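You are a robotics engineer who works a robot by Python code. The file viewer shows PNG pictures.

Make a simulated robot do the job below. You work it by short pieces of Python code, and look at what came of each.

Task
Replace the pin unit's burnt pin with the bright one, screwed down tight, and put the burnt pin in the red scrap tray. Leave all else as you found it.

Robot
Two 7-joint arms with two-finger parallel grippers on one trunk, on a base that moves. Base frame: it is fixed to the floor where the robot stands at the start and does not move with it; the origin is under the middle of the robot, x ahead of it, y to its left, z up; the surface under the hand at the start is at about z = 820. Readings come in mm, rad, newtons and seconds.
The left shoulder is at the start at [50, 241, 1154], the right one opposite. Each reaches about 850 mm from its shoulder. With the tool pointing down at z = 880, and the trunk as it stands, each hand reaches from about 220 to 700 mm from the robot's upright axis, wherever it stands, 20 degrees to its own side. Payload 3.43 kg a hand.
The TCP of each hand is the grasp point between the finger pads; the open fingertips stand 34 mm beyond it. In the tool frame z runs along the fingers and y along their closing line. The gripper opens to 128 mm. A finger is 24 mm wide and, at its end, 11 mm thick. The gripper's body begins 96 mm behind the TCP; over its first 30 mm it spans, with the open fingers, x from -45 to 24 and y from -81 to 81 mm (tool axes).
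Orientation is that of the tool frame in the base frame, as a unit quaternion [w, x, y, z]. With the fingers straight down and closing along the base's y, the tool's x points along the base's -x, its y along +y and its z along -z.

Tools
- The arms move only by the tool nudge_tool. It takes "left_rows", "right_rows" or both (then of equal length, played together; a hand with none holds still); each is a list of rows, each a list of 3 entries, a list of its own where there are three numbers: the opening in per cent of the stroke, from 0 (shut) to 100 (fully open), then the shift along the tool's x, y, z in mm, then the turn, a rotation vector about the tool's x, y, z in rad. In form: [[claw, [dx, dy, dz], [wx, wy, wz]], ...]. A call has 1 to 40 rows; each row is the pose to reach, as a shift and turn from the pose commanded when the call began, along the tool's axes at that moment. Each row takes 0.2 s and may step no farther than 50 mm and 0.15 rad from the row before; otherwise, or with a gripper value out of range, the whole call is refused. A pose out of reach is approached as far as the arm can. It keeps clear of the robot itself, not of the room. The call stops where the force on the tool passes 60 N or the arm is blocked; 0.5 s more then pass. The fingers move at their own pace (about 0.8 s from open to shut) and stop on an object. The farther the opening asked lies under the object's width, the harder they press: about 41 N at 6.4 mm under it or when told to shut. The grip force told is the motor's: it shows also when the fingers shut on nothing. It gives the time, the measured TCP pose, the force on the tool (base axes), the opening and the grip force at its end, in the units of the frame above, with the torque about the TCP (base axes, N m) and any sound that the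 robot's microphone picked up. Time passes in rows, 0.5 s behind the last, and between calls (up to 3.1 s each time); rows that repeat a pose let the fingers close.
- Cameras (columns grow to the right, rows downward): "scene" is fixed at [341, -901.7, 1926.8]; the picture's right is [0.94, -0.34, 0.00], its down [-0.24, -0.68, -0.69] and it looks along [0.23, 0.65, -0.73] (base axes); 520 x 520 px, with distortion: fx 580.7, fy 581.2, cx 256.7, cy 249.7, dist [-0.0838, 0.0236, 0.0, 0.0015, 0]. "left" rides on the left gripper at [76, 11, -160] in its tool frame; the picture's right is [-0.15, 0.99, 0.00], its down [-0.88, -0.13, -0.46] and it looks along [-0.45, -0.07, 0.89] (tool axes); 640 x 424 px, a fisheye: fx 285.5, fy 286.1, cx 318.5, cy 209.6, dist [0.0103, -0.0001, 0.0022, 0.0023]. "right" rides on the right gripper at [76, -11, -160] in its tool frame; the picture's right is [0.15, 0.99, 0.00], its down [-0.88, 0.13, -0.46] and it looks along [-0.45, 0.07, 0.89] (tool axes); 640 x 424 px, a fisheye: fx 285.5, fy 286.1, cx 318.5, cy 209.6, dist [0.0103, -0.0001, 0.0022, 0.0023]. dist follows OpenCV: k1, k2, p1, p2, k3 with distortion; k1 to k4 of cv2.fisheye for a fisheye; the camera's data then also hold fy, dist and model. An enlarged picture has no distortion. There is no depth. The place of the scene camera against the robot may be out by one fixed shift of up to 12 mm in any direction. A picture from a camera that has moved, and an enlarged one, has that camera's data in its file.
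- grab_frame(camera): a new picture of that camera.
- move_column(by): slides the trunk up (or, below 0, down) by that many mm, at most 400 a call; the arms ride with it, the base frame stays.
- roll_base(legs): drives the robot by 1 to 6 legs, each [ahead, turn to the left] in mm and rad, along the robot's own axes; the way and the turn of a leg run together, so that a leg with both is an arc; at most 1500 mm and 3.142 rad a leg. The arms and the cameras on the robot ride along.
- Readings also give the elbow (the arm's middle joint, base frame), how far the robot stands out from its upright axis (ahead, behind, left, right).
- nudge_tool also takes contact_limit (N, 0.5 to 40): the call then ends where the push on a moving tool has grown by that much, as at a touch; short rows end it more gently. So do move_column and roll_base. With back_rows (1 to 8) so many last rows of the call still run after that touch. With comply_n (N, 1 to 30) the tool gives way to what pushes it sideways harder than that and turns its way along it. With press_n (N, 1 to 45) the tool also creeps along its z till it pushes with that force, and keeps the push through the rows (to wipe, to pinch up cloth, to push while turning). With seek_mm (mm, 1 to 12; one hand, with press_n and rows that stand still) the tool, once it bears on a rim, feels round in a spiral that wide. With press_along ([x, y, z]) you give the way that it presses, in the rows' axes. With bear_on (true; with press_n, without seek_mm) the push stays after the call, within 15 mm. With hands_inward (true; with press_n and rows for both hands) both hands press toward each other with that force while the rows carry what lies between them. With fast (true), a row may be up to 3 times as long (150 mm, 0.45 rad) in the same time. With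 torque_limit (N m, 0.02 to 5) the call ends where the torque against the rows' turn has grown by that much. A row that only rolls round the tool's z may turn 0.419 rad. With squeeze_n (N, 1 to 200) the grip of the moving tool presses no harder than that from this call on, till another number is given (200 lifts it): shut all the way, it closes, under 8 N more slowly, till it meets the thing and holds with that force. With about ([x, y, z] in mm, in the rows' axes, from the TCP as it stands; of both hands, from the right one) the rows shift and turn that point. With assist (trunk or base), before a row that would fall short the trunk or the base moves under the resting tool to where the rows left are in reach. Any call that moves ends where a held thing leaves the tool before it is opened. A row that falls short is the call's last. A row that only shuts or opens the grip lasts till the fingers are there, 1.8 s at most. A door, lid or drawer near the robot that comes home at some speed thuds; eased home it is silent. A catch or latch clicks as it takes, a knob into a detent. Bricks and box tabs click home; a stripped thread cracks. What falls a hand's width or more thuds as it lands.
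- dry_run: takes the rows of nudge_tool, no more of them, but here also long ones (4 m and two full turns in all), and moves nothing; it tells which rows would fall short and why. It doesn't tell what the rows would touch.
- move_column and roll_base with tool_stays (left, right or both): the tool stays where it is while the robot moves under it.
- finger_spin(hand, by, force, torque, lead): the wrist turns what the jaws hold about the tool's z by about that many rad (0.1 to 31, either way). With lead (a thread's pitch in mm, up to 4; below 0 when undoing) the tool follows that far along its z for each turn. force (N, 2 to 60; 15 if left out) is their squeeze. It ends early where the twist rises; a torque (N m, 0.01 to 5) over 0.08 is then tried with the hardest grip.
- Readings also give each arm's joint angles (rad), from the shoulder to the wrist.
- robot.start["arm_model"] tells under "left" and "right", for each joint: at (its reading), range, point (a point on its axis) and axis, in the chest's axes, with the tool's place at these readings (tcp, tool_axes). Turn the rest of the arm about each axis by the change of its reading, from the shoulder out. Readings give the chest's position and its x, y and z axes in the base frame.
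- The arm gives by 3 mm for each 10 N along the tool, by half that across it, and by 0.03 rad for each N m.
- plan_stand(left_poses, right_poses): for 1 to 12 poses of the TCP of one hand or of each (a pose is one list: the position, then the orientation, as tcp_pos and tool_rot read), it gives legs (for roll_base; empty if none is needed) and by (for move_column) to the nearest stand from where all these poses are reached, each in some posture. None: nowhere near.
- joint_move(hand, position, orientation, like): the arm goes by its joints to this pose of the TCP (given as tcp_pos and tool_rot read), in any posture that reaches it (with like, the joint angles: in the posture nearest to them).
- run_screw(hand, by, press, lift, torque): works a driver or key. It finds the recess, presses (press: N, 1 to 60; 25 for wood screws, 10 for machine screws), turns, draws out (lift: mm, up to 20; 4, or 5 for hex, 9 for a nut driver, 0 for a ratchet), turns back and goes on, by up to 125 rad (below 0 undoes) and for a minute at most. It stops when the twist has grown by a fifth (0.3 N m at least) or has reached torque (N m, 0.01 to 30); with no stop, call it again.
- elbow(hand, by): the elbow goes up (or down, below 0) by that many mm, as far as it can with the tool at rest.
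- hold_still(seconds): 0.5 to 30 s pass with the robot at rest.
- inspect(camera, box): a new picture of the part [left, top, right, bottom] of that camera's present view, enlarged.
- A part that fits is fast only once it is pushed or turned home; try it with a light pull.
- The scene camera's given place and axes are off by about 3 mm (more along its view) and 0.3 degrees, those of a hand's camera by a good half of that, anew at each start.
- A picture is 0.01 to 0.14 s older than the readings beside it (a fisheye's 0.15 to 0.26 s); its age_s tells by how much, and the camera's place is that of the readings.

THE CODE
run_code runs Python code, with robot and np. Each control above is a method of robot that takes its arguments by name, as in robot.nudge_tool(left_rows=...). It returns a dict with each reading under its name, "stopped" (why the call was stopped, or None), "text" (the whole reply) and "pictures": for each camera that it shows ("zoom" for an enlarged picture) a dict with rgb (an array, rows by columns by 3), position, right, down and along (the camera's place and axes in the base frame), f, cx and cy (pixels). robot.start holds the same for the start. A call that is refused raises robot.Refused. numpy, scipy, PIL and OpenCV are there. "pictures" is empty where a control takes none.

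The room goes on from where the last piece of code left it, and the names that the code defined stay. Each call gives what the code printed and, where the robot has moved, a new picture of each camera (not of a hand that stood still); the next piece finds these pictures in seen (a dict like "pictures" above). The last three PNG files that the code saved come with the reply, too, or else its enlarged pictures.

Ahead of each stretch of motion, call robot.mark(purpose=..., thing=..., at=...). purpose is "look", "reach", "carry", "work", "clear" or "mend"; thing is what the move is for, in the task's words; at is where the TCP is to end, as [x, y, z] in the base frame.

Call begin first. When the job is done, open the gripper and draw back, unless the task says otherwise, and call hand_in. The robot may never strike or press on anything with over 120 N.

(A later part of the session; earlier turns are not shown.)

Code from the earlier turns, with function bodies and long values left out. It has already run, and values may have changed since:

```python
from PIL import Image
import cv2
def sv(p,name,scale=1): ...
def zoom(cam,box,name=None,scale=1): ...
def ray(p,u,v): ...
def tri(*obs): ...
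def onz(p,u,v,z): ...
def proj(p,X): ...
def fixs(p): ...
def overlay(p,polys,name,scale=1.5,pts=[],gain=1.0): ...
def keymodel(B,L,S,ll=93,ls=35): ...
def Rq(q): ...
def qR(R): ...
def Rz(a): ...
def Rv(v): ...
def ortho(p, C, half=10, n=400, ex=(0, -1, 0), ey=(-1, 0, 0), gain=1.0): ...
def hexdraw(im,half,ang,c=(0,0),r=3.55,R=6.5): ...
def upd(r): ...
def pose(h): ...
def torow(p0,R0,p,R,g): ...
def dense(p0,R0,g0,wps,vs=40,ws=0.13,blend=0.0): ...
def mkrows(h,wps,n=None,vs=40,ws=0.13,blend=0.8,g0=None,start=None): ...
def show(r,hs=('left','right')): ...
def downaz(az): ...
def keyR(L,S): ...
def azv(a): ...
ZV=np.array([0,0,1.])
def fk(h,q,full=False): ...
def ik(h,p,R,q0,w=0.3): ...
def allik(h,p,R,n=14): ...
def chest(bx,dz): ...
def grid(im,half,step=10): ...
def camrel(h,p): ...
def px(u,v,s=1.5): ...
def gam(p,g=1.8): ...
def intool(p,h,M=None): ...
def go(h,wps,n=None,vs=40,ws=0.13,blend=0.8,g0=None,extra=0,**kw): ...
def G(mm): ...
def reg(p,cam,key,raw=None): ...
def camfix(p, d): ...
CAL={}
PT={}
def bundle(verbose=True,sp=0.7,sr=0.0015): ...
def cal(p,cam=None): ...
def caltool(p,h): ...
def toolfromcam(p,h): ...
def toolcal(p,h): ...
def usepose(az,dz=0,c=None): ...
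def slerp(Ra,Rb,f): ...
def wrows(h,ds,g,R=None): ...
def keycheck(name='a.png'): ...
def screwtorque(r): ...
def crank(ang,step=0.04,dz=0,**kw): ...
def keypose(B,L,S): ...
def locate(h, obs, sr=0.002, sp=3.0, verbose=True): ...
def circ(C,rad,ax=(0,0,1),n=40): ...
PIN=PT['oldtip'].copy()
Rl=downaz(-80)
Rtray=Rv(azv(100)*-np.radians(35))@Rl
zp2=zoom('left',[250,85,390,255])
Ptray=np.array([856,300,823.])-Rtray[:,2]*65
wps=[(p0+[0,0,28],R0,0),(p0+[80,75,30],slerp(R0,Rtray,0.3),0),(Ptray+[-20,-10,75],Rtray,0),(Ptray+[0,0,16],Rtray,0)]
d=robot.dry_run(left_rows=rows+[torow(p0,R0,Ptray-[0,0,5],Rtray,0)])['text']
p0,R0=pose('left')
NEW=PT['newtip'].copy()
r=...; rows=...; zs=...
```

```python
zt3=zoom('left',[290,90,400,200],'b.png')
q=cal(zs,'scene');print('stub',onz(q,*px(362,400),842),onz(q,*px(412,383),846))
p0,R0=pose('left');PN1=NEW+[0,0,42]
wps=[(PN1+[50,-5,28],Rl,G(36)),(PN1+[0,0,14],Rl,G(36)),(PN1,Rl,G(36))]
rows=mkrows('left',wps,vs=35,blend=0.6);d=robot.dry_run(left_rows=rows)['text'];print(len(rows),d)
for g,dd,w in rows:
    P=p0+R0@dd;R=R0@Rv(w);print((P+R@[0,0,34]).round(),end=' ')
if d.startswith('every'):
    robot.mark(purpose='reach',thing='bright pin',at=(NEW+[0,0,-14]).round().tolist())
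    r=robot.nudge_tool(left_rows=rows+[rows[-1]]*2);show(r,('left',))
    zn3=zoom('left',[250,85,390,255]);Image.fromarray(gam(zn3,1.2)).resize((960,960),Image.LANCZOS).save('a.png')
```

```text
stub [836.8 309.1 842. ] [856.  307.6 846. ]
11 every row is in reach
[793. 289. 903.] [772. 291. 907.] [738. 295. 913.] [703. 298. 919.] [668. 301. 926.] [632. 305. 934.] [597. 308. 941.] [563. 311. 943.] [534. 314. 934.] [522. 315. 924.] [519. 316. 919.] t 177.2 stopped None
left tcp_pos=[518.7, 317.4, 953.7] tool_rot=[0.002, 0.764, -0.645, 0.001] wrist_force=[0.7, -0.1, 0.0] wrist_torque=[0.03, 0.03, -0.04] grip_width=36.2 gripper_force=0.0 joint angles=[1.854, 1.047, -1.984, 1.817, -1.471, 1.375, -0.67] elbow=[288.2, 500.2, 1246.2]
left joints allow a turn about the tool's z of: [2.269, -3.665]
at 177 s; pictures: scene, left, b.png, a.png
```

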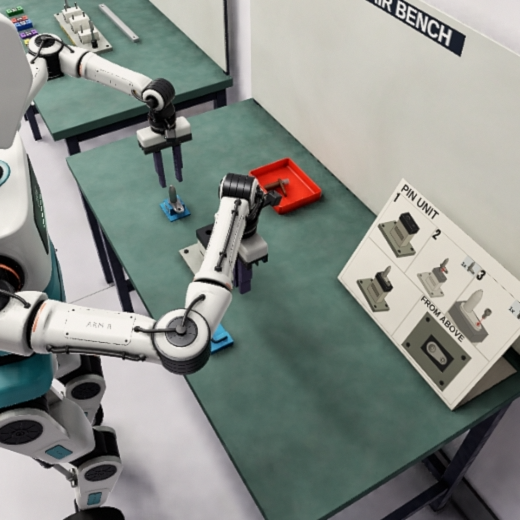

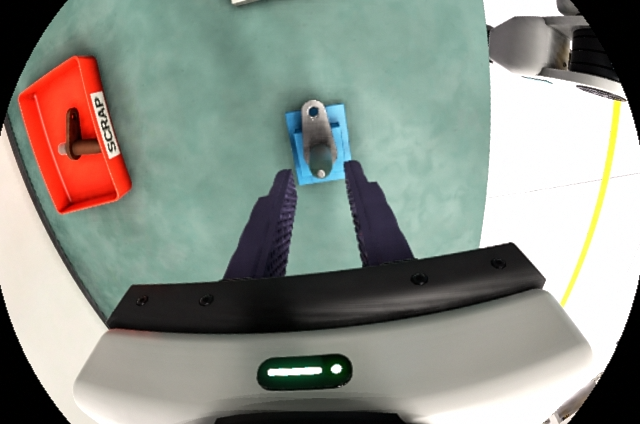

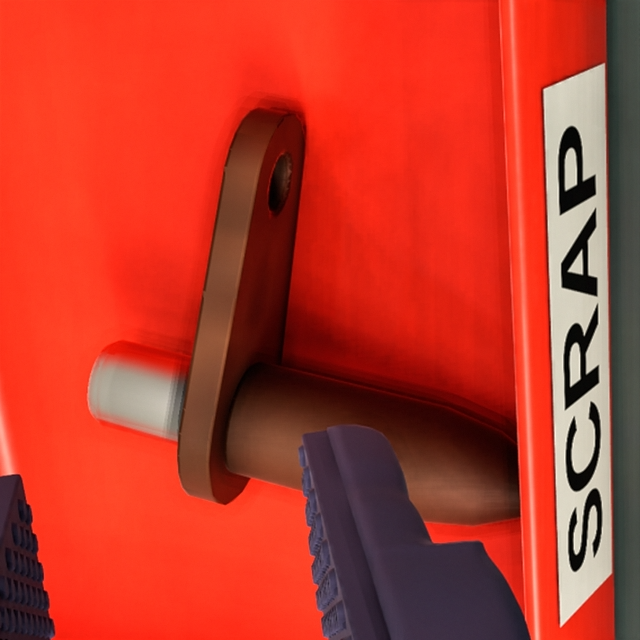

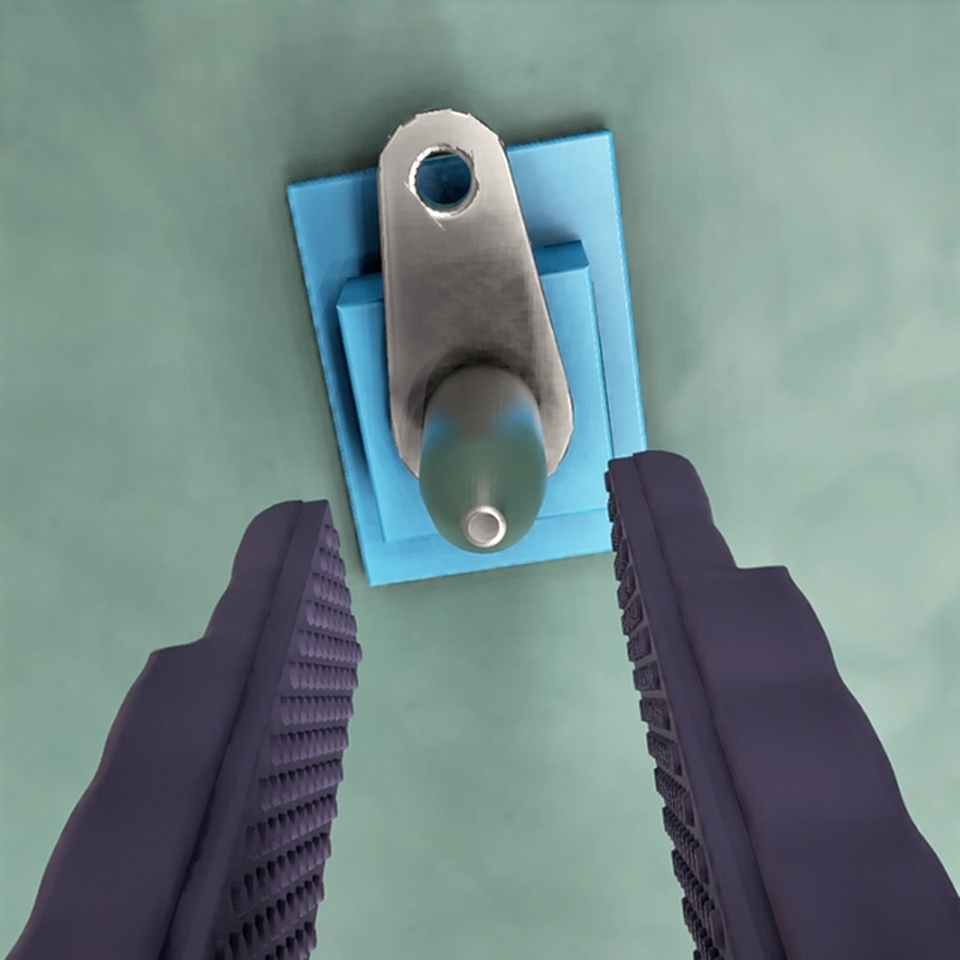

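```python
P,R,_=locate('left',[(zn3,*px(484,526),PT['newtip']),(zn3,*px(445,181),PT['newhole']),(zn3,*px(589,265),PT['h3']),(zn3,*px(337,307),PT['h4']),(zn3,*px(386,541),PT['h5'])])
t=R.T@(PT['newtip']-P);print('tip in tool',t)
dz=t[2]+15.6
rows=[[G(36),[t[0]*min(1,2*f),t[1]*min(1,2*f),dz*f],[0,0,0]] for f in [0.14,0.43,0.73,0.93]]+[[G(30),[t[0],t[1],dz],[0,0,0]],[0,[t[0],t[1],dz],[0,0,0]]]
r=robot.nudge_tool(left_rows=rows);show(r,('left',))
zn4=zoom('left',[250,85,390,255])
if r['left_grip_width']>15 and r['left_gripper_force']>30:
    robot.mark(purpose='carry',thing='bright pin',at=(PIN+[0,0,-14]).round().tolist())
    r=robot.nudge_tool(left_rows=[[0,[0,0,-z],[0,0,0]] for z in [2,5,10,15,20,25,30]],contact_limit=12);show(r,('left',))
    zn5=zoom('left',[250,85,390,255]);Image.fromarray(np.hstack([gam(zp2,1.3),gam(zn5,1.2)])).save('a.png')
    zs=fixs(zoom('scene',[145,160,205,225],'b.png'))
```

```text
located [519.73 317.48 954.  ] read [518.7 317.4 953.7] res [ 0.9  0.1 -0.8  0.4  0.5  0.9  0.3 -1.4 -1.2 -0.1] d [-5.119e-01 -9.860e-02 -9.751e-01  1.000e-04 -8.000e-04  3.000e-04]
tip in tool [ 1.59086553  1.10067013 42.65180172]
t 179.5 stopped None
left tcp_pos=[517.5, 316.5, 895.4] tool_rot=[0.002, 0.765, -0.644, -0.001] wrist_force=[-0.6, 0.3, 0.4] wrist_torque=[-0.01, -0.03, -0.02] grip_width=18.9 gripper_force=40.7 joint angles=[1.728, 1.021, -2.014, 1.791, -1.552, 1.251, -0.651] elbow=[296.5, 495.6, 1220.4]
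left joints allow a turn about the tool's z of: [2.269, -3.665]
t 181.4 stopped None
left tcp_pos=[517.5, 316.2, 925.0] tool_rot=[0.002, 0.765, -0.644, -0.001] wrist_force=[0.9, -0.3, -2.5] wrist_torque=[0.01, -0.04, -0.01] grip_width=18.9 gripper_force=41.2 joint angles=[1.796, 1.035, -2.007, 1.812, -1.511, 1.309, -0.656] elbow=[291.0, 500.4, 1238.8]
left joints allow a turn about the tool's z of: [2.269, -3.665]
at 181 s; pictures: scene, left, a.png, b.png
```

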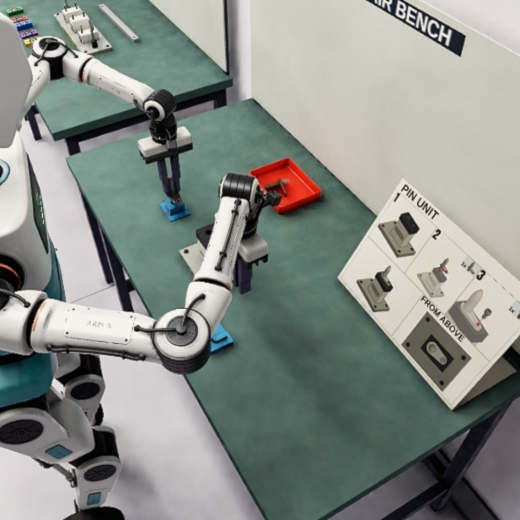

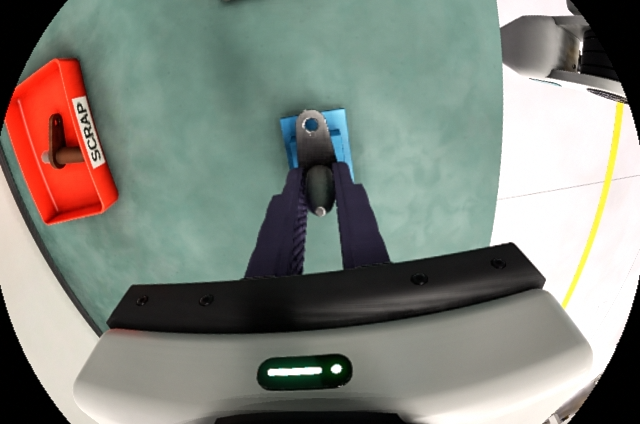

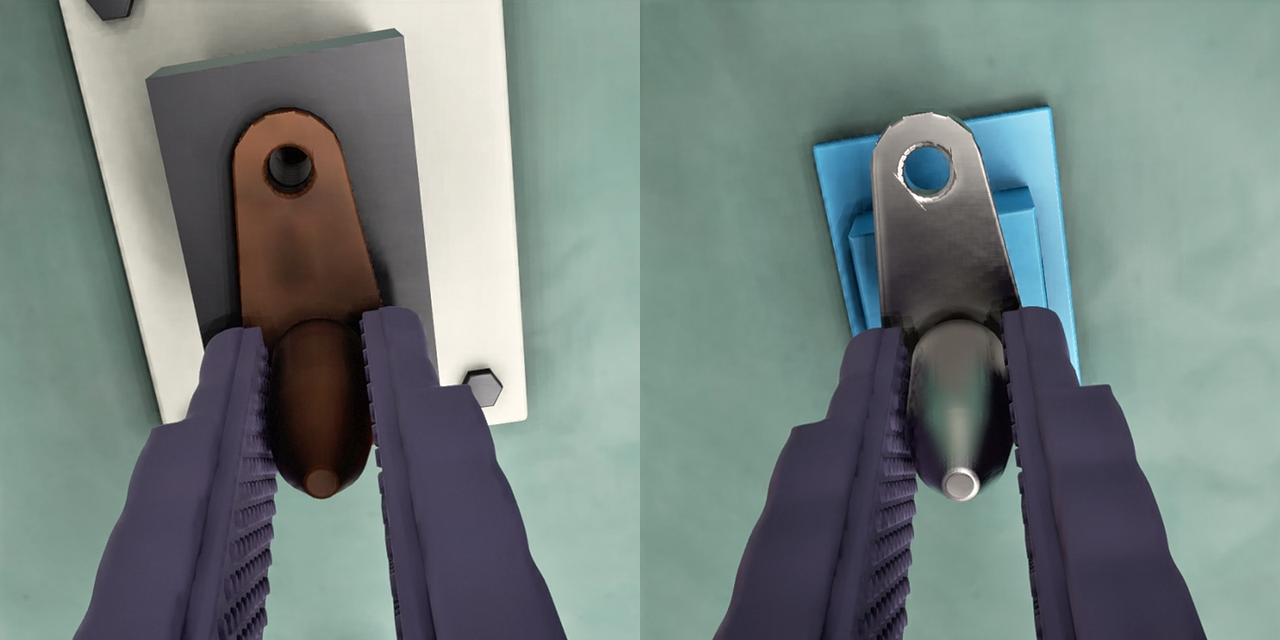

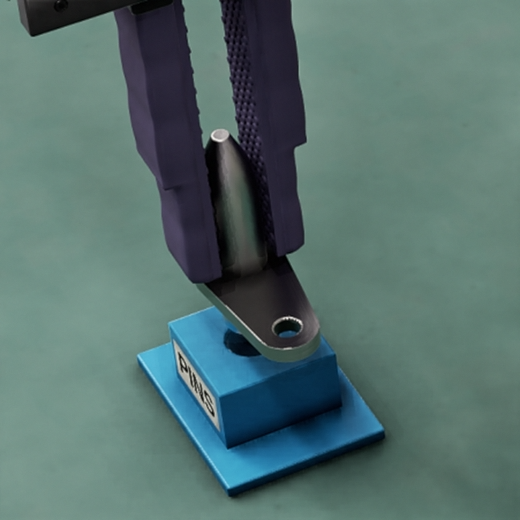

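```python
PSEAT,RSEAT,_=locate('left',[(zp2,*px(218,119),PT['b-y+x']),(zp2,*px(606,53),PT['b-y-x']),(zp2,*px(434,256),PT['oldhole']),(zp2,*px(482,725),PT['oldtip'])])
print(RSEAT.T@(PT['oldtip']-PSEAT),RSEAT.T@(PT['oldhole']-PSEAT))
p0,R0=pose('left');PA=PSEAT+[0,0,29]
wps=[(p0+[3,-15,60],Rl,0),(PA+[-15,85,22],Rl,0),(PA+[0,0,16],Rl,0),(PA,Rl,0)]
rows=mkrows('left',wps,vs=32,blend=0.6);d=robot.dry_run(left_rows=rows)['text'];print(len(rows),d)
for g,dd,w in rows:
    P=p0+R0@dd;R=R0@Rv(w);print((P+R@[0,0,68]).round(),end=' ')
if d.startswith('every'):
    r=robot.nudge_tool(left_rows=rows+[rows[-1]]*2);show(r,('left',))
    zn6=zoom('left',[250,85,390,255]);Image.fromarray(gam(zn6,1.2)).resize((960,960),Image.LANCZOS).save('a.png')
    zr5=zoom('right',[45,65,165,150],'b.png',1.5)
```

```text
located [560.48  90.05 975.62] read [517.5 316.2 925. ] res [-1.1  0.1 -1.4  0.6  0.9 -0.8  1.4  0. ] d [ 5.7990e-01  3.9950e-01  1.1221e+00 -1.0000e-04 -7.0000e-04 -2.0000e-03]
[  0.03711668   0.45711126 -15.52500071] [40.28248989  0.13276253 39.01537181]
12 every row is in reach
[518. 315. 863.] [519. 310. 881.] [521. 300. 907.] [525. 277. 924.] [531. 249. 934.] [537. 219. 944.] [543. 190. 953.] [548. 159. 957.] [554. 129. 955.] [558. 103. 950.] [560.  93. 940.] [560.  90. 937.] t 184.7 stopped None
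left tcp_pos=[561.9, 90.1, 1004.8] tool_rot=[0.001, 0.765, -0.644, 0.004] wrist_force=[-0.7, -0.1, -1.6] wrist_torque=[0.04, 0.02, -0.03] grip_width=18.9 gripper_force=41.1 joint angles=[1.85, 0.4, -1.848, 1.536, -1.309, 1.414, -0.319] elbow=[405.1, 348.2, 1280.9]
left joints allow a turn about the tool's z of: [2.618, -3.665]
at 185 s; pictures: scene, left, a.png, b.png
```

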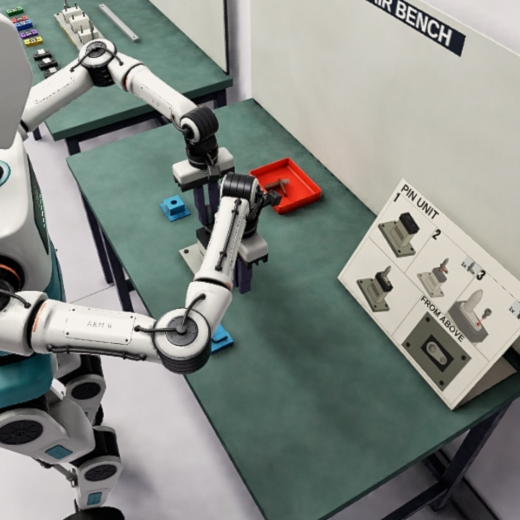

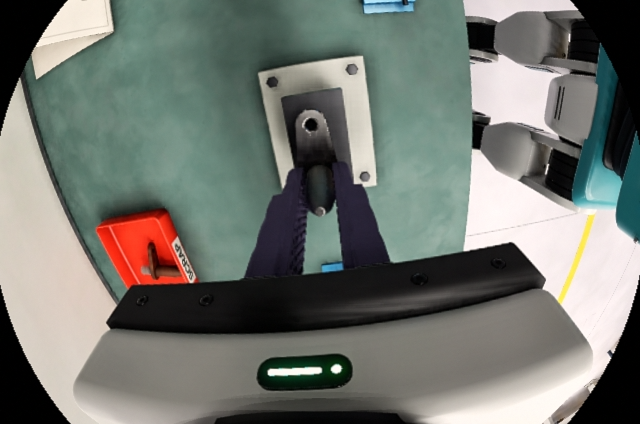

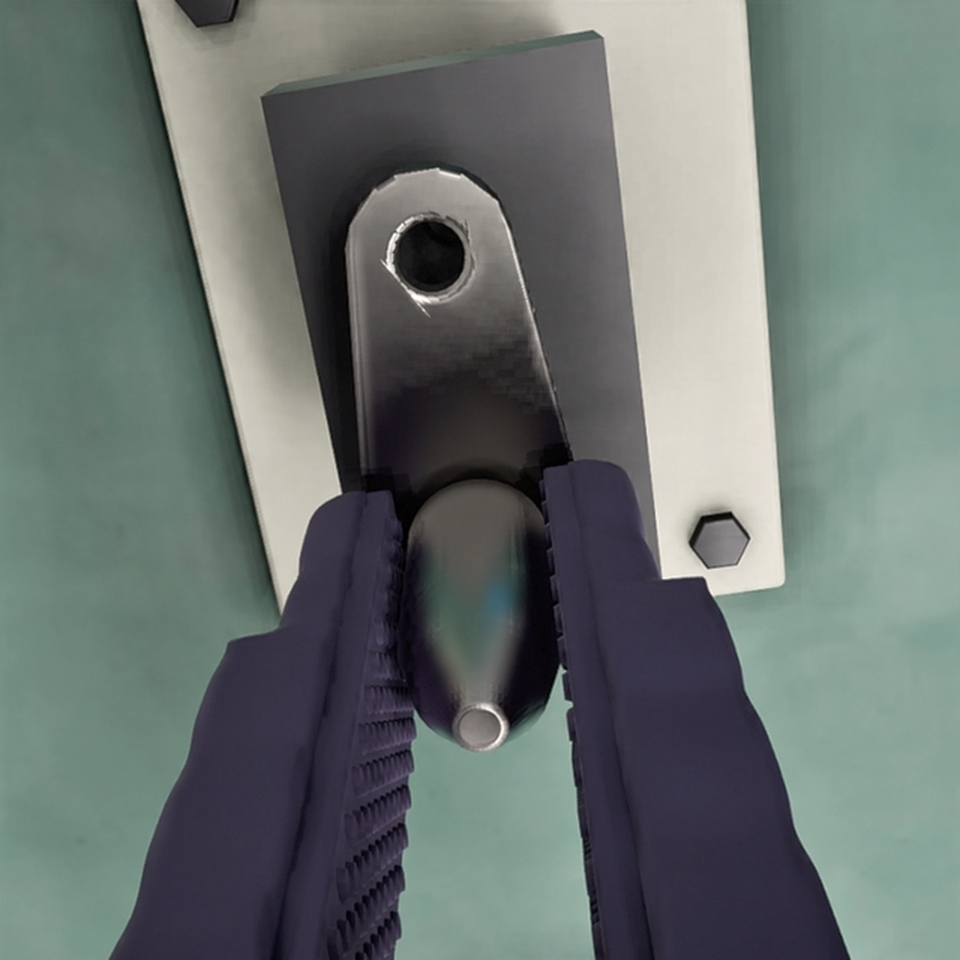

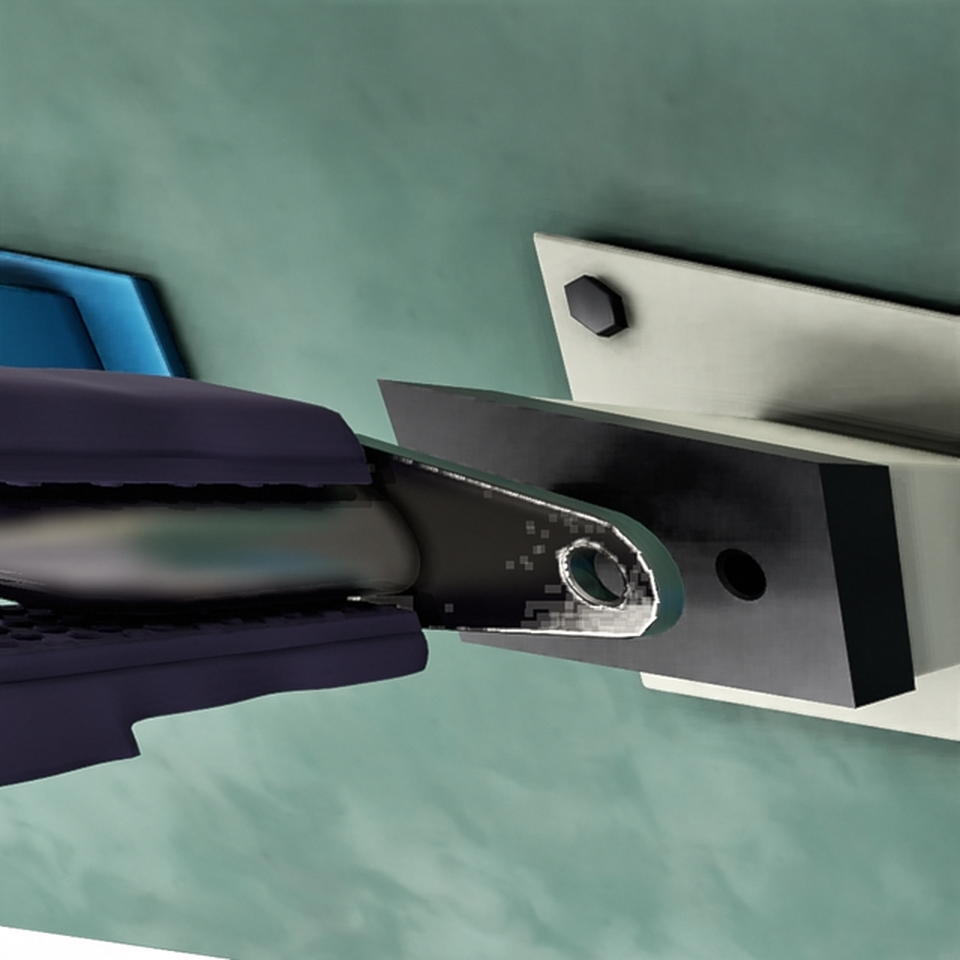

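```python
H=cv2.getPerspectiveTransform(np.float32([(152,279),(765,396),(815,738),(267,644)]),np.float32([PT[k][:2] for k in ['b+y+x','b-y+x','b-y-x','b+y-x']]))
BORE,THR=cv2.perspectiveTransform(np.float32([[(381,500.5),(657,551)]]),H)[0];print(BORE,THR,np.linalg.norm(BORE-THR),np.degrees(np.arctan2(*(THR-BORE)[::-1])))
P,R,_=locate('left',[(zn6,*px(261,96),PT['b-y+x']),(zn6,*px(604,38),PT['b-y-x'])],sp=1.5)
ct=caltool(zn6,'left')
def onplane(p,u,v,z):
    o,d=ray(p,u,v);return o+d*(z-o[2])/d[2]
tipT=onplane(ct,*px(481,727),-15.5);holeT=onplane(ct,*px(431,258),39.2);print('in tool',tipT,holeT)
Rg=Rq([0.002,0.765,-0.644,-0.001]);Rg2=toolfromcam(zn4,'left')[1];aT=(Rg.T@(-ZV)+Rg2.T@(-ZV))/2;print('axis in tool',Rg.T@(-ZV),Rg2.T@(-ZV))
baseT=tipT+aT*54.7;endT=tipT+aT*83
print('base',baseT,'len',np.linalg.norm((holeT-baseT)[:2]))
print('world: axis',R@aT,'end',P+R@endT,'base',P+R@baseT,'hole',P+R@holeT)
# right camera check
Pr,Rr,dr=locate('right',[(zr5,*px(378,379),PT['b+y+x']),(zr5,*px(820,463),PT['b-y+x']),(zr5,*px(855,708),PT['b-y-x'])],sp=1.5)
Pl,Rl_,dl=locate('left',[(zn6,*px(261,96),PT['b-y+x']),(zn6,*px(604,38),PT['b-y-x'])],sp=1.5,verbose=False)
print('hole by both',tri((camfix(zr5,CAL['right']+dr),*px(594,574)),(camfix(zn6,CAL['left']+dl),*px(431,258))))
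```

```text
[560.50854   90.000206] [567.559    50.73074] 39.89737 -79.82151
located [ 562.25   91.03 1003.  ] read [ 561.9   90.1 1004.8] res [ 0.1  0.6 -0.1 -0.4] d [ 4.0240e-01  1.6187e+00  7.1360e-01 -7.0000e-04  3.0000e-04 -3.0000e-04]
in tool [ -0.16001279   0.09390857 -15.5       ] [39.93786087 -0.48997604 39.2       ]
axis in tool [-0.00104604 -0.00434815  0.99999   ] [-9.52214569e-04 -2.99853918e-03  9.99995051e-01]
base [-0.21466493 -0.10702332 39.19959114] len 40.154351959401765
world: axis [ 0.00745054 -0.00210802 -0.99996979] end [562.68501361  91.05043407 935.50239423] base [562.47416326  91.11009093 963.80153939] hole [569.66126006  51.60456032 963.97667257]
located [ 570.89 -133.25 1002.74] read [ 571.7 -133.8 1002.7] res [ 0.4  0.3 -1.1 -0.2  0.8 -0.2] d [ 1.086e-01 -6.602e-01  8.783e-01  2.000e-04  9.000e-04 -2.000e-04]
hole by both (array([569.7,  51.4, 965.6]), [0.1, 0.1])
at 185 s; pictures: none, as the robot has not moved
```

```python
dR=Rv([0.002,0.0075,-0.001]);E=P+R@endT;Et=np.array([560.4,90.15,E[2]])
def prow(f,dz):
    Rn=Rv(np.array([0.002,0.0075,-0.001])*f)@R;En=E+(Et-E)*f-ZV*dz
    return torow(P,R,En-Rn@endT,Rn,0)
rows=[prow(0.6,1),prow(1,2.5),prow(1,4),prow(1,5.5),prow(1,7),prow(1,9),prow(1,12),prow(1,16),prow(1,20),prow(1,24),prow(1,26.5),prow(1,28),prow(1,29.3),prow(1,30.5),prow(1,31.5),prow(1,32.5)]
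r=robot.nudge_tool(left_rows=rows,contact_limit=7);show(r,('left',))
zn7=zoom('left',[250,85,390,255]);Image.fromarray(np.hstack([gam(zp2,1.3),gam(zn7,1.2)])).save('a.png')
zr6=zoom('right',[45,65,165,150],'b.png',1.5)
```

```text
t 188.6 stopped stopped in row 16 (left hand): the force on the tool changed by as much as was asked; the commanded pose now lies on the row's line, as far along as the tool got
left tcp_pos=[560.0, 88.9, 975.2] tool_rot=[-0.001, 0.765, -0.644, 0.0] wrist_force=[1.2, 0.0, -2.4] wrist_torque=[0.03, -0.05, 0.01] grip_width=18.9 gripper_force=41.4 joint angles=[1.801, 0.394, -1.871, 1.545, -1.347, 1.37, -0.304] elbow=[405.9, 340.8, 1268.7]
left joints allow a turn about the tool's z of: [2.618, -3.491] | stopped in row 16 (left hand): the force on the tool changed by as much as was asked; the commanded pose now lies on the row's line, as far along as the tool got
at 189 s; pictures: scene, left, a.png, b.png
```

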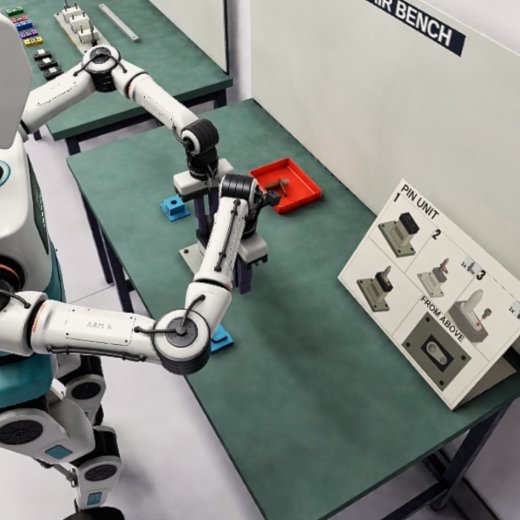

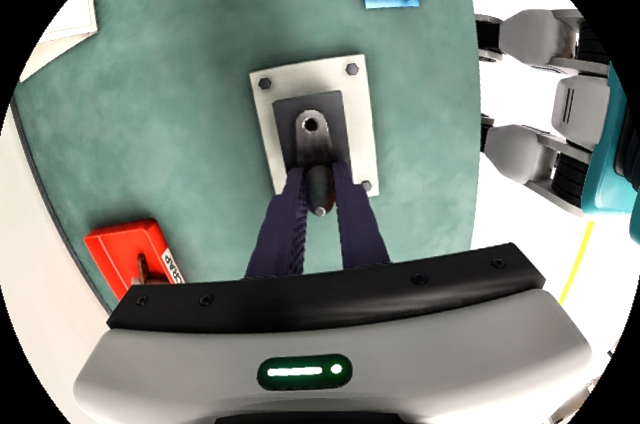

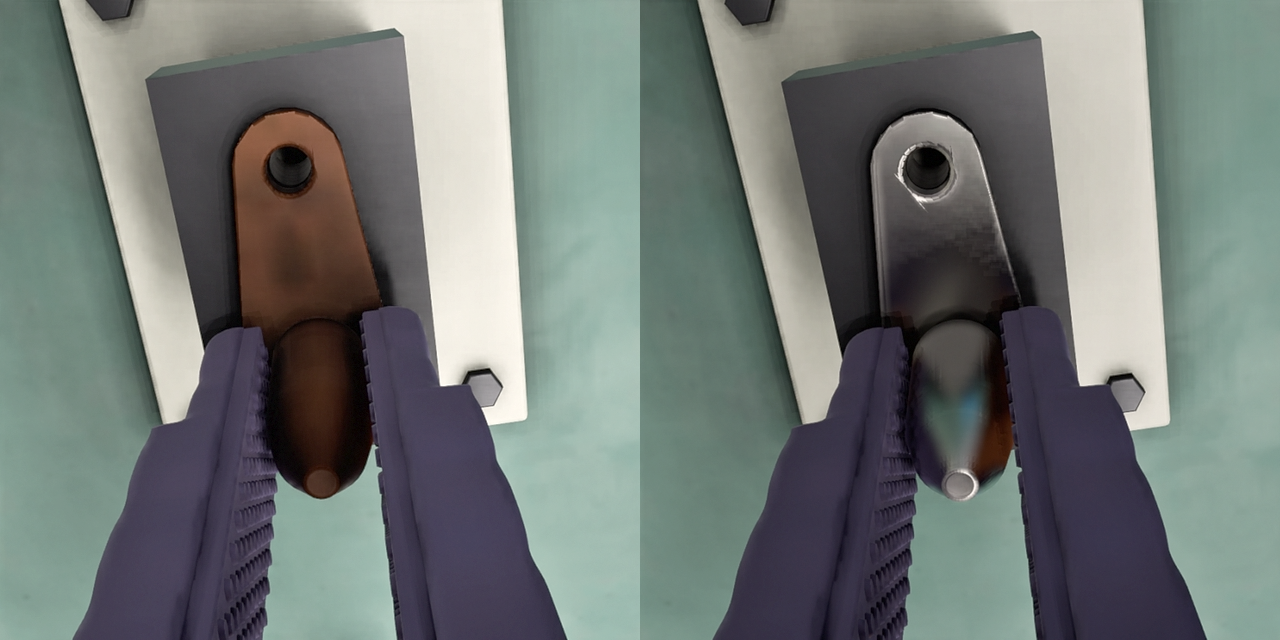

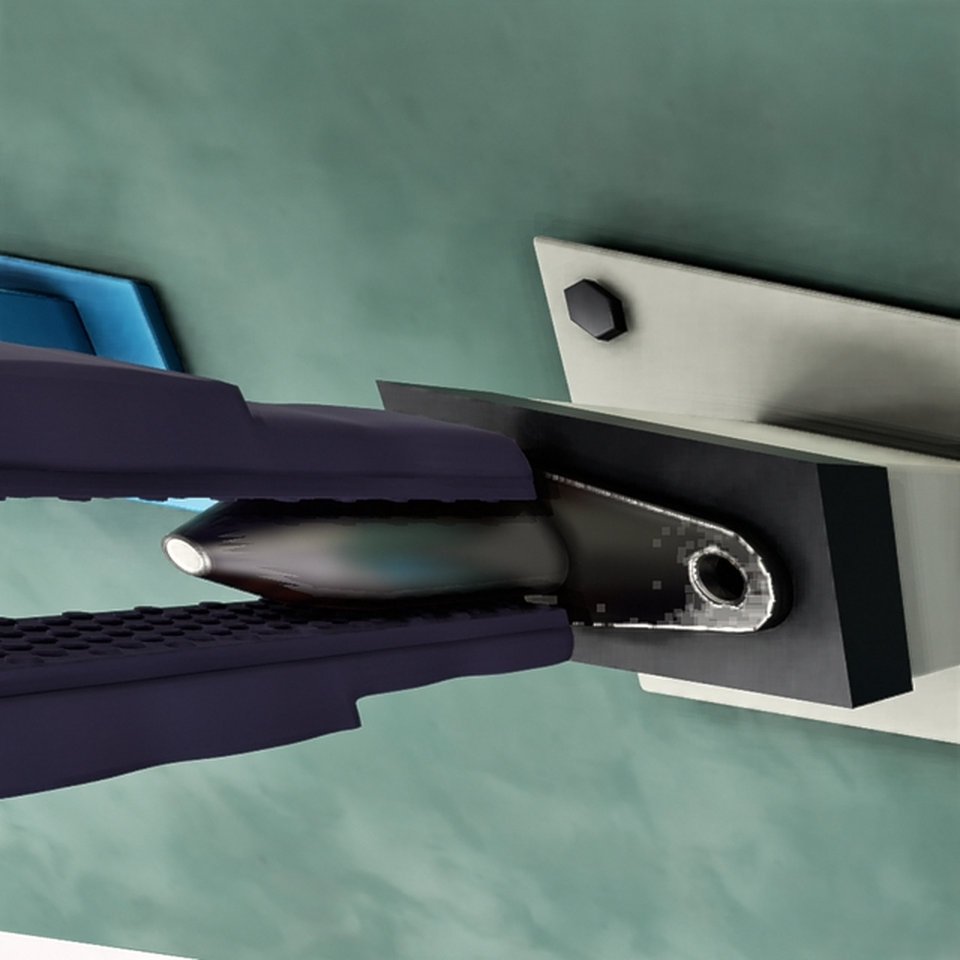

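```python
p0,R0=pose('left');PLE=np.array([490,320,1060.])
robot.mark(purpose='clear',thing='bright pin',at=PLE.tolist())
wps=[(p0+[0,0,66],R0,G(40)),(p0+[-15,55,85],R0,G(70)),(PLE,R0,100)]
rows=[[G(28),[0,0,0],[0,0,0]],[G(38),[0,0,0],[0,0,0]],[G(40),[0,0,0],[0,0,0]]]+mkrows('left',wps,vs=35,blend=0.45)
d=robot.dry_run(left_rows=rows)['text'];print(len(rows),d,np.round([x[1] for x in rows]).tolist())
if d.startswith('every'):
    r=robot.nudge_tool(left_rows=rows);show(r)
    zh=zoom('right',[290,150,350,210]);overlay(caltool(zh,'right'),[circ([0,0,27],6.5),circ([0,0,27],3.75),circ([0,0,35],6.5),circ([0,0,47],4)],'a.png',gain=2.0)
    zr7=zoom('right',[45,65,165,150],'b.png',1.5)
    zs=fixs(zoom('scene',[225,265,265,305]));Image.fromarray(gam(zs,1.6)).save('c.png')
```

```text
15 every row is in reach [[0.0, 0.0, 0.0], [0.0, 0.0, 0.0], [0.0, 0.0, 0.0], [-0.0, -0.0, -7.0], [-0.0, -0.0, -26.0], [-3.0, 0.0, -55.0], [-23.0, 2.0, -73.0], [-54.0, 5.0, -82.0], [-86.0, 9.0, -85.0], [-118.0, 13.0, -85.0], [-151.0, 18.0, -85.0], [-183.0, 22.0, -85.0], [-214.0, 26.0, -85.0], [-233.0, 29.0, -85.0], [-240.0, 29.0, -85.0]]
t 192.5 stopped None
left tcp_pos=[488.3, 319.1, 1059.7] tool_rot=[0.0, 0.766, -0.642, -0.001] wrist_force=[-0.9, -0.6, 0.3] wrist_torque=[-0.03, -0.01, -0.02] grip_width=125.5 gripper_force=0.0 joint angles=[2.032, 1.119, -1.845, 1.901, -1.339, 1.644, -0.634] elbow=[257.3, 511.3, 1268.9]
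right tcp_pos=[571.5, -136.1, 1003.0] tool_rot=[0.0, 0.995, 0.103, -0.001] wrist_force=[0.1, -0.5, -0.5] wrist_torque=[0.02, -0.03, -0.03] grip_width=11.9 gripper_force=17.0 joint angles=[1.454, 0.504, -1.302, 1.546, 1.463, -1.78, -2.334] elbow=[401.2, -371.9, 1179.1]
left joints allow a turn about the tool's z of: [2.269, -3.665]
at 192 s; pictures: scene, left, a.png, b.png, c.png
```

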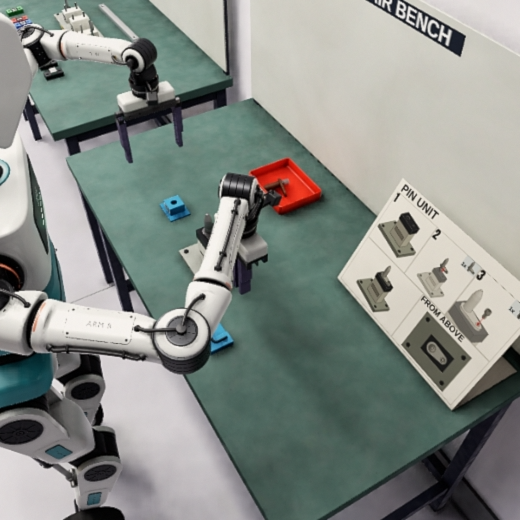

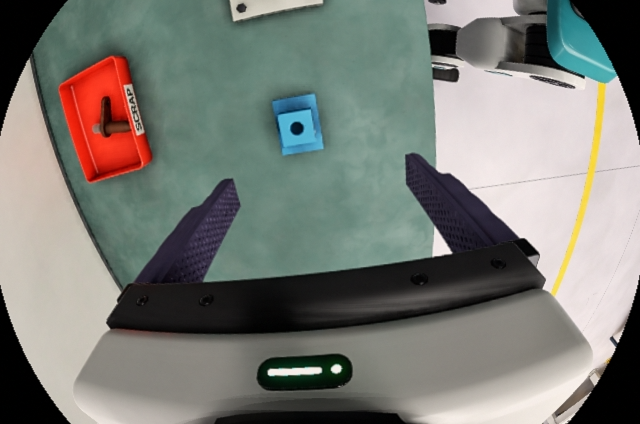

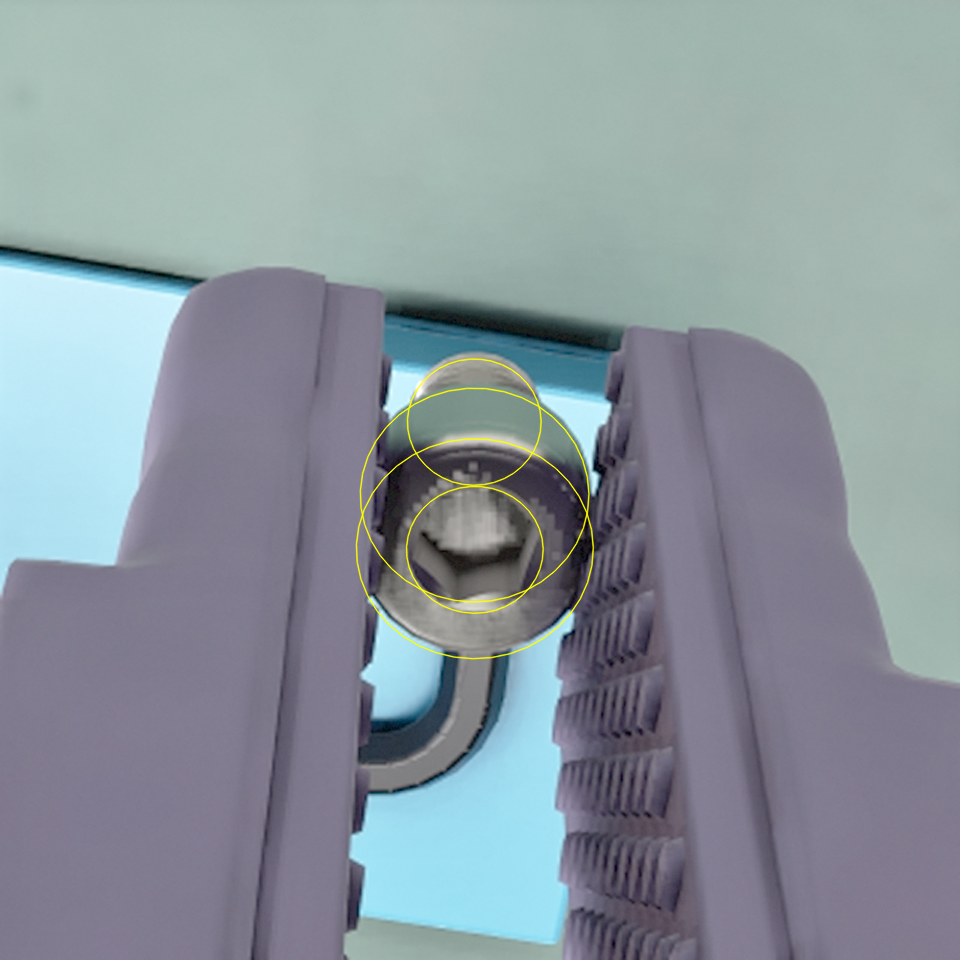

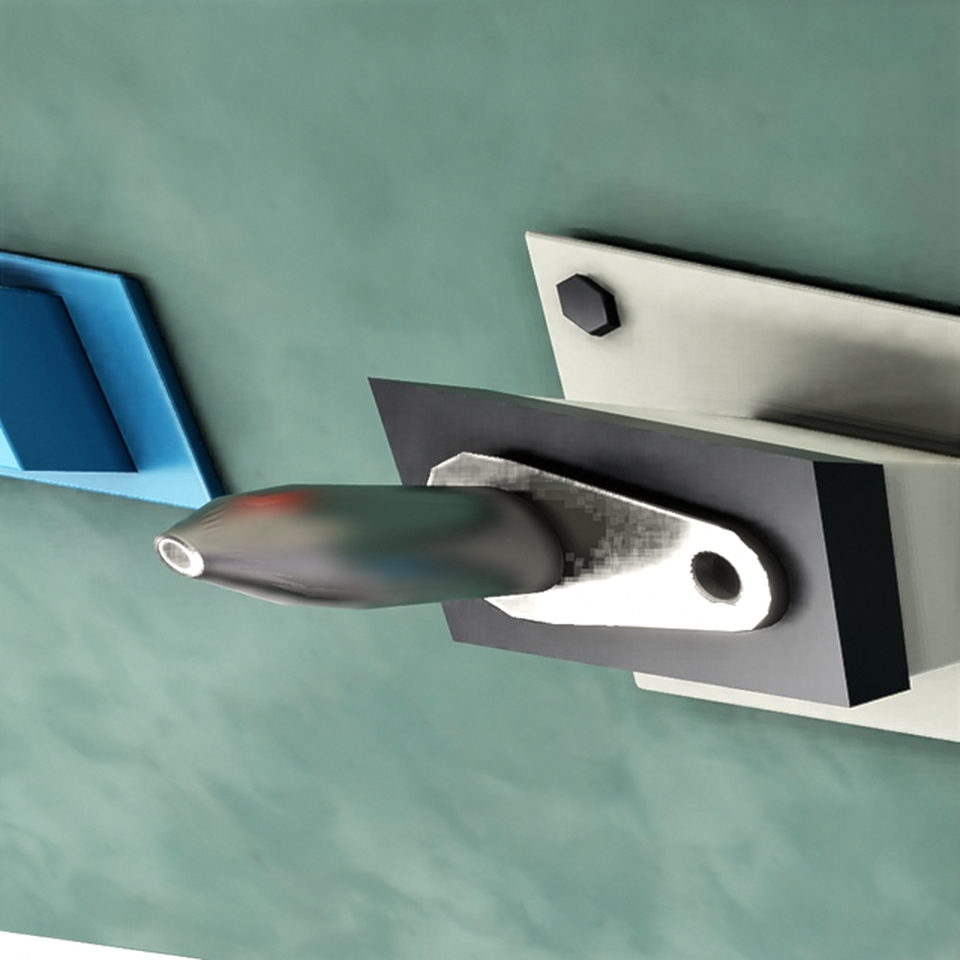

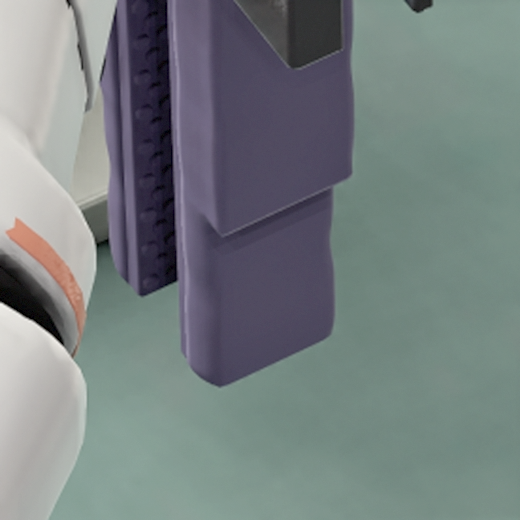

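```python
HOLE=np.array([567.4,50.7,936.3]);p0,R0=pose('right');Rs=downaz(15)
PS1=HOLE+[0,0,49+6]
rows=mkrows('right',[(PS1+[0,-22,10],Rs,0),(PS1,Rs,0)],vs=28,blend=0.5);d=robot.dry_run(right_rows=rows)['text'];print(len(rows),d)
if d.startswith('every'):
    robot.mark(purpose='carry',thing='screw',at=(HOLE+[0,0,42]).round().tolist())
    r=robot.nudge_tool(right_rows=rows+[rows[-1]]*2);show(r,('right',))
    zj=zoom('right',[230,105,380,235]);Image.fromarray(gam(zj,1.4)).resize((960,960),Image.LANCZOS).save('a.png')
```

```text
10 every row is in reach
t 195.0 stopped None
right tcp_pos=[567.1, 51.7, 992.2] tool_rot=[-0.003, 0.992, 0.129, 0.003] wrist_force=[-0.1, -1.1, -0.6] wrist_torque=[0.03, 0.01, 0.0] grip_width=11.9 gripper_force=17.4 joint angles=[1.47, -0.028, -1.342, 1.157, 1.382, -1.733, -2.244] elbow=[429.7, -213.9, 1181.6]
right joints allow a turn about the tool's z of: [5.236, -0.698]
at 195 s; pictures: scene, right, a.png
```

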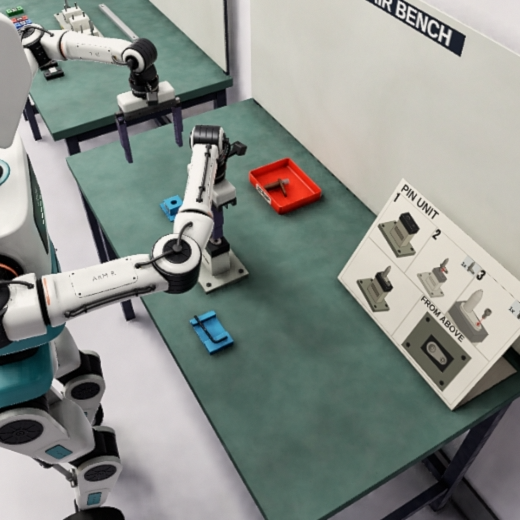

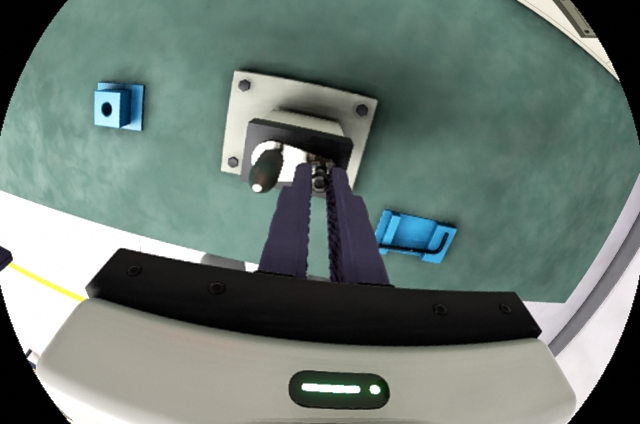

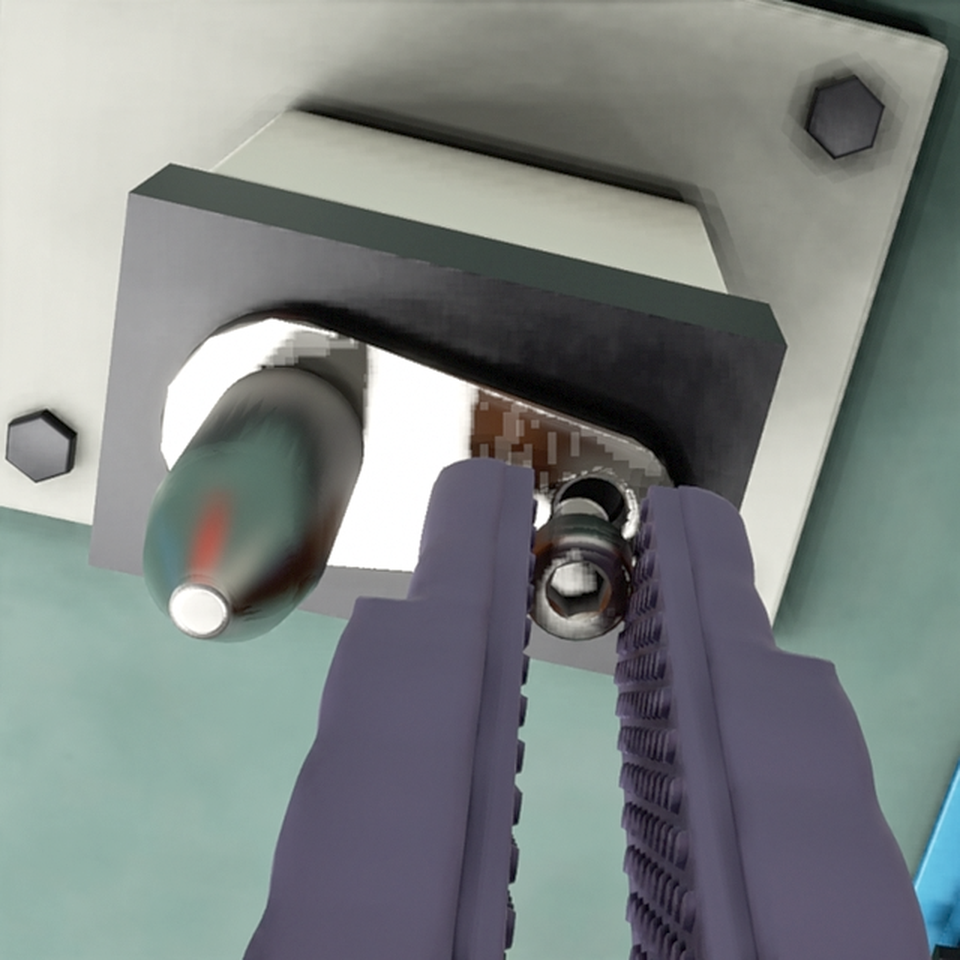

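```python
P,R,d=locate('right',[(zj,*px(129,193),PT['b+y+x']),(zj,*px(787,346),PT['b-y+x']),(zj,*px(89,564),PT['b+y-x']),(zj,*px(199,610),PT['oldtip'])],sp=2)
print('hole in tool',R.T@(HOLE-P),'tool z',R[:,2])
zj2=zoom('right',[295,145,345,195]);q=camfix(zj2,CAL['right']+d)
overlay(q,[circ(HOLE,4.5),circ(HOLE,5.5),circ(P+R@[0,0,48],4)],'a.png',gain=1.5)
```

```text
located [566.1   51.87 990.01] read [567.1  51.7 992.2] res [ 0.7 -0.1 -0.1  0.2 -0.2 -0.5 -0.3  0.3] d [ 7.542e-01 -3.600e-01  8.671e-01  3.000e-04  3.000e-04  9.000e-04]
hole in tool [ 0.73152999  1.68460241 53.7029037 ] tool z [ 0.00291651  0.00502713 -0.99998311]
at 195 s; pictures: a.png
```

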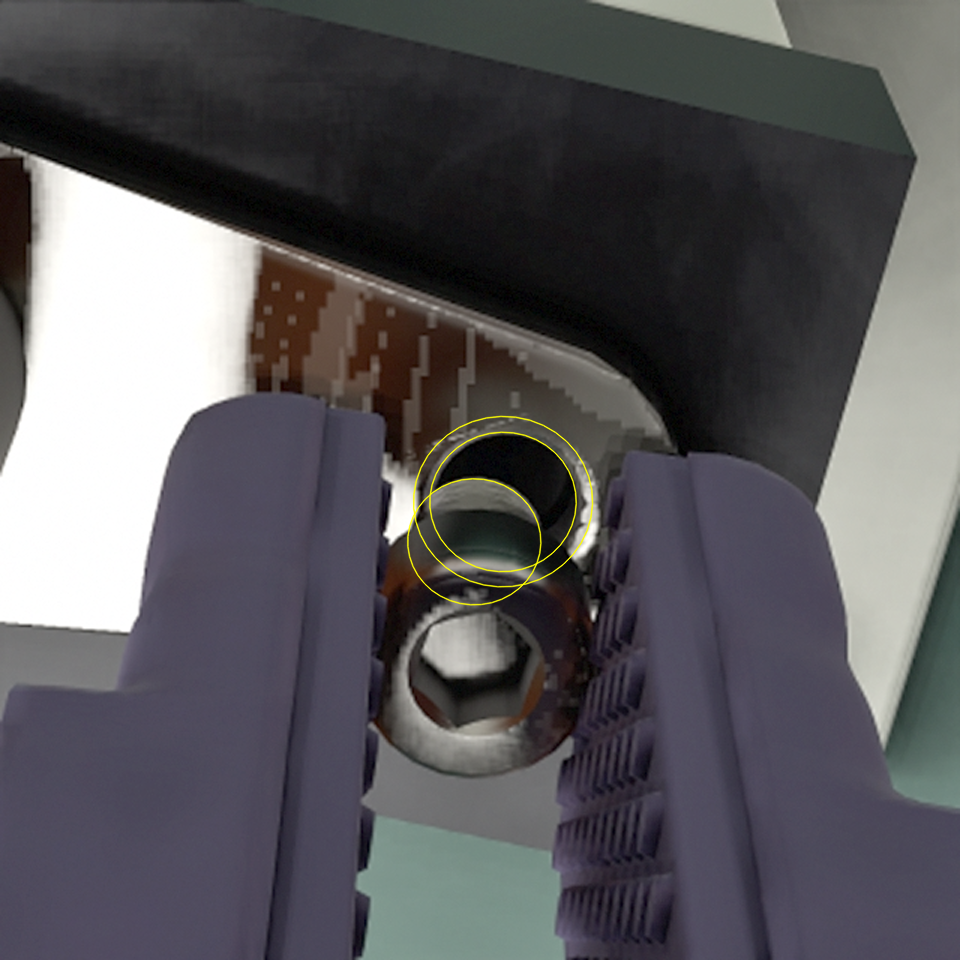

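```python
w=np.cross(R[:,2],-ZV);E=P+R@[0,0,48];Et=np.array([HOLE[0],HOLE[1],E[2]])
def prow(f,dz):
    Rn=Rv(w*f)@R;En=E+(Et-E)*f-ZV*dz
    return torow(P,R,En-Rn@[0,0,48],Rn,0)
rows=[prow(0.7,1),prow(1,2),prow(1,3.5),prow(1,5),prow(1,7),prow(1,9),prow(1,11)]+[prow(1,z) for z in np.arange(12,17.1,0.8)]
r=robot.nudge_tool(right_rows=rows,contact_limit=3,squeeze_n=20);show(r,('right',))
zj=zoom('right',[230,105,380,235]);Image.fromarray(gam(zj,1.4)).resize((960,960),Image.LANCZOS).save('a.png')
zs=fixs(zoom('scene',[200,220,240,260]));Image.fromarray(gam(zs,1.4)).save('b.png')
```

```text
t 198.0 stopped None
right tcp_pos=[566.7, 49.9, 975.4] tool_rot=[0.0, 0.991, 0.13, -0.002] wrist_force=[-0.3, -1.3, -0.4] wrist_torque=[-0.05, 0.01, 0.02] grip_width=12.0 gripper_force=16.9 joint angles=[1.445, -0.031, -1.358, 1.143, 1.367, -1.717, -2.255] elbow=[425.9, -211.2, 1174.6]
right joints allow a turn about the tool's z of: [5.411, -0.698]
at 198 s; pictures: scene, right, a.png, b.png
```

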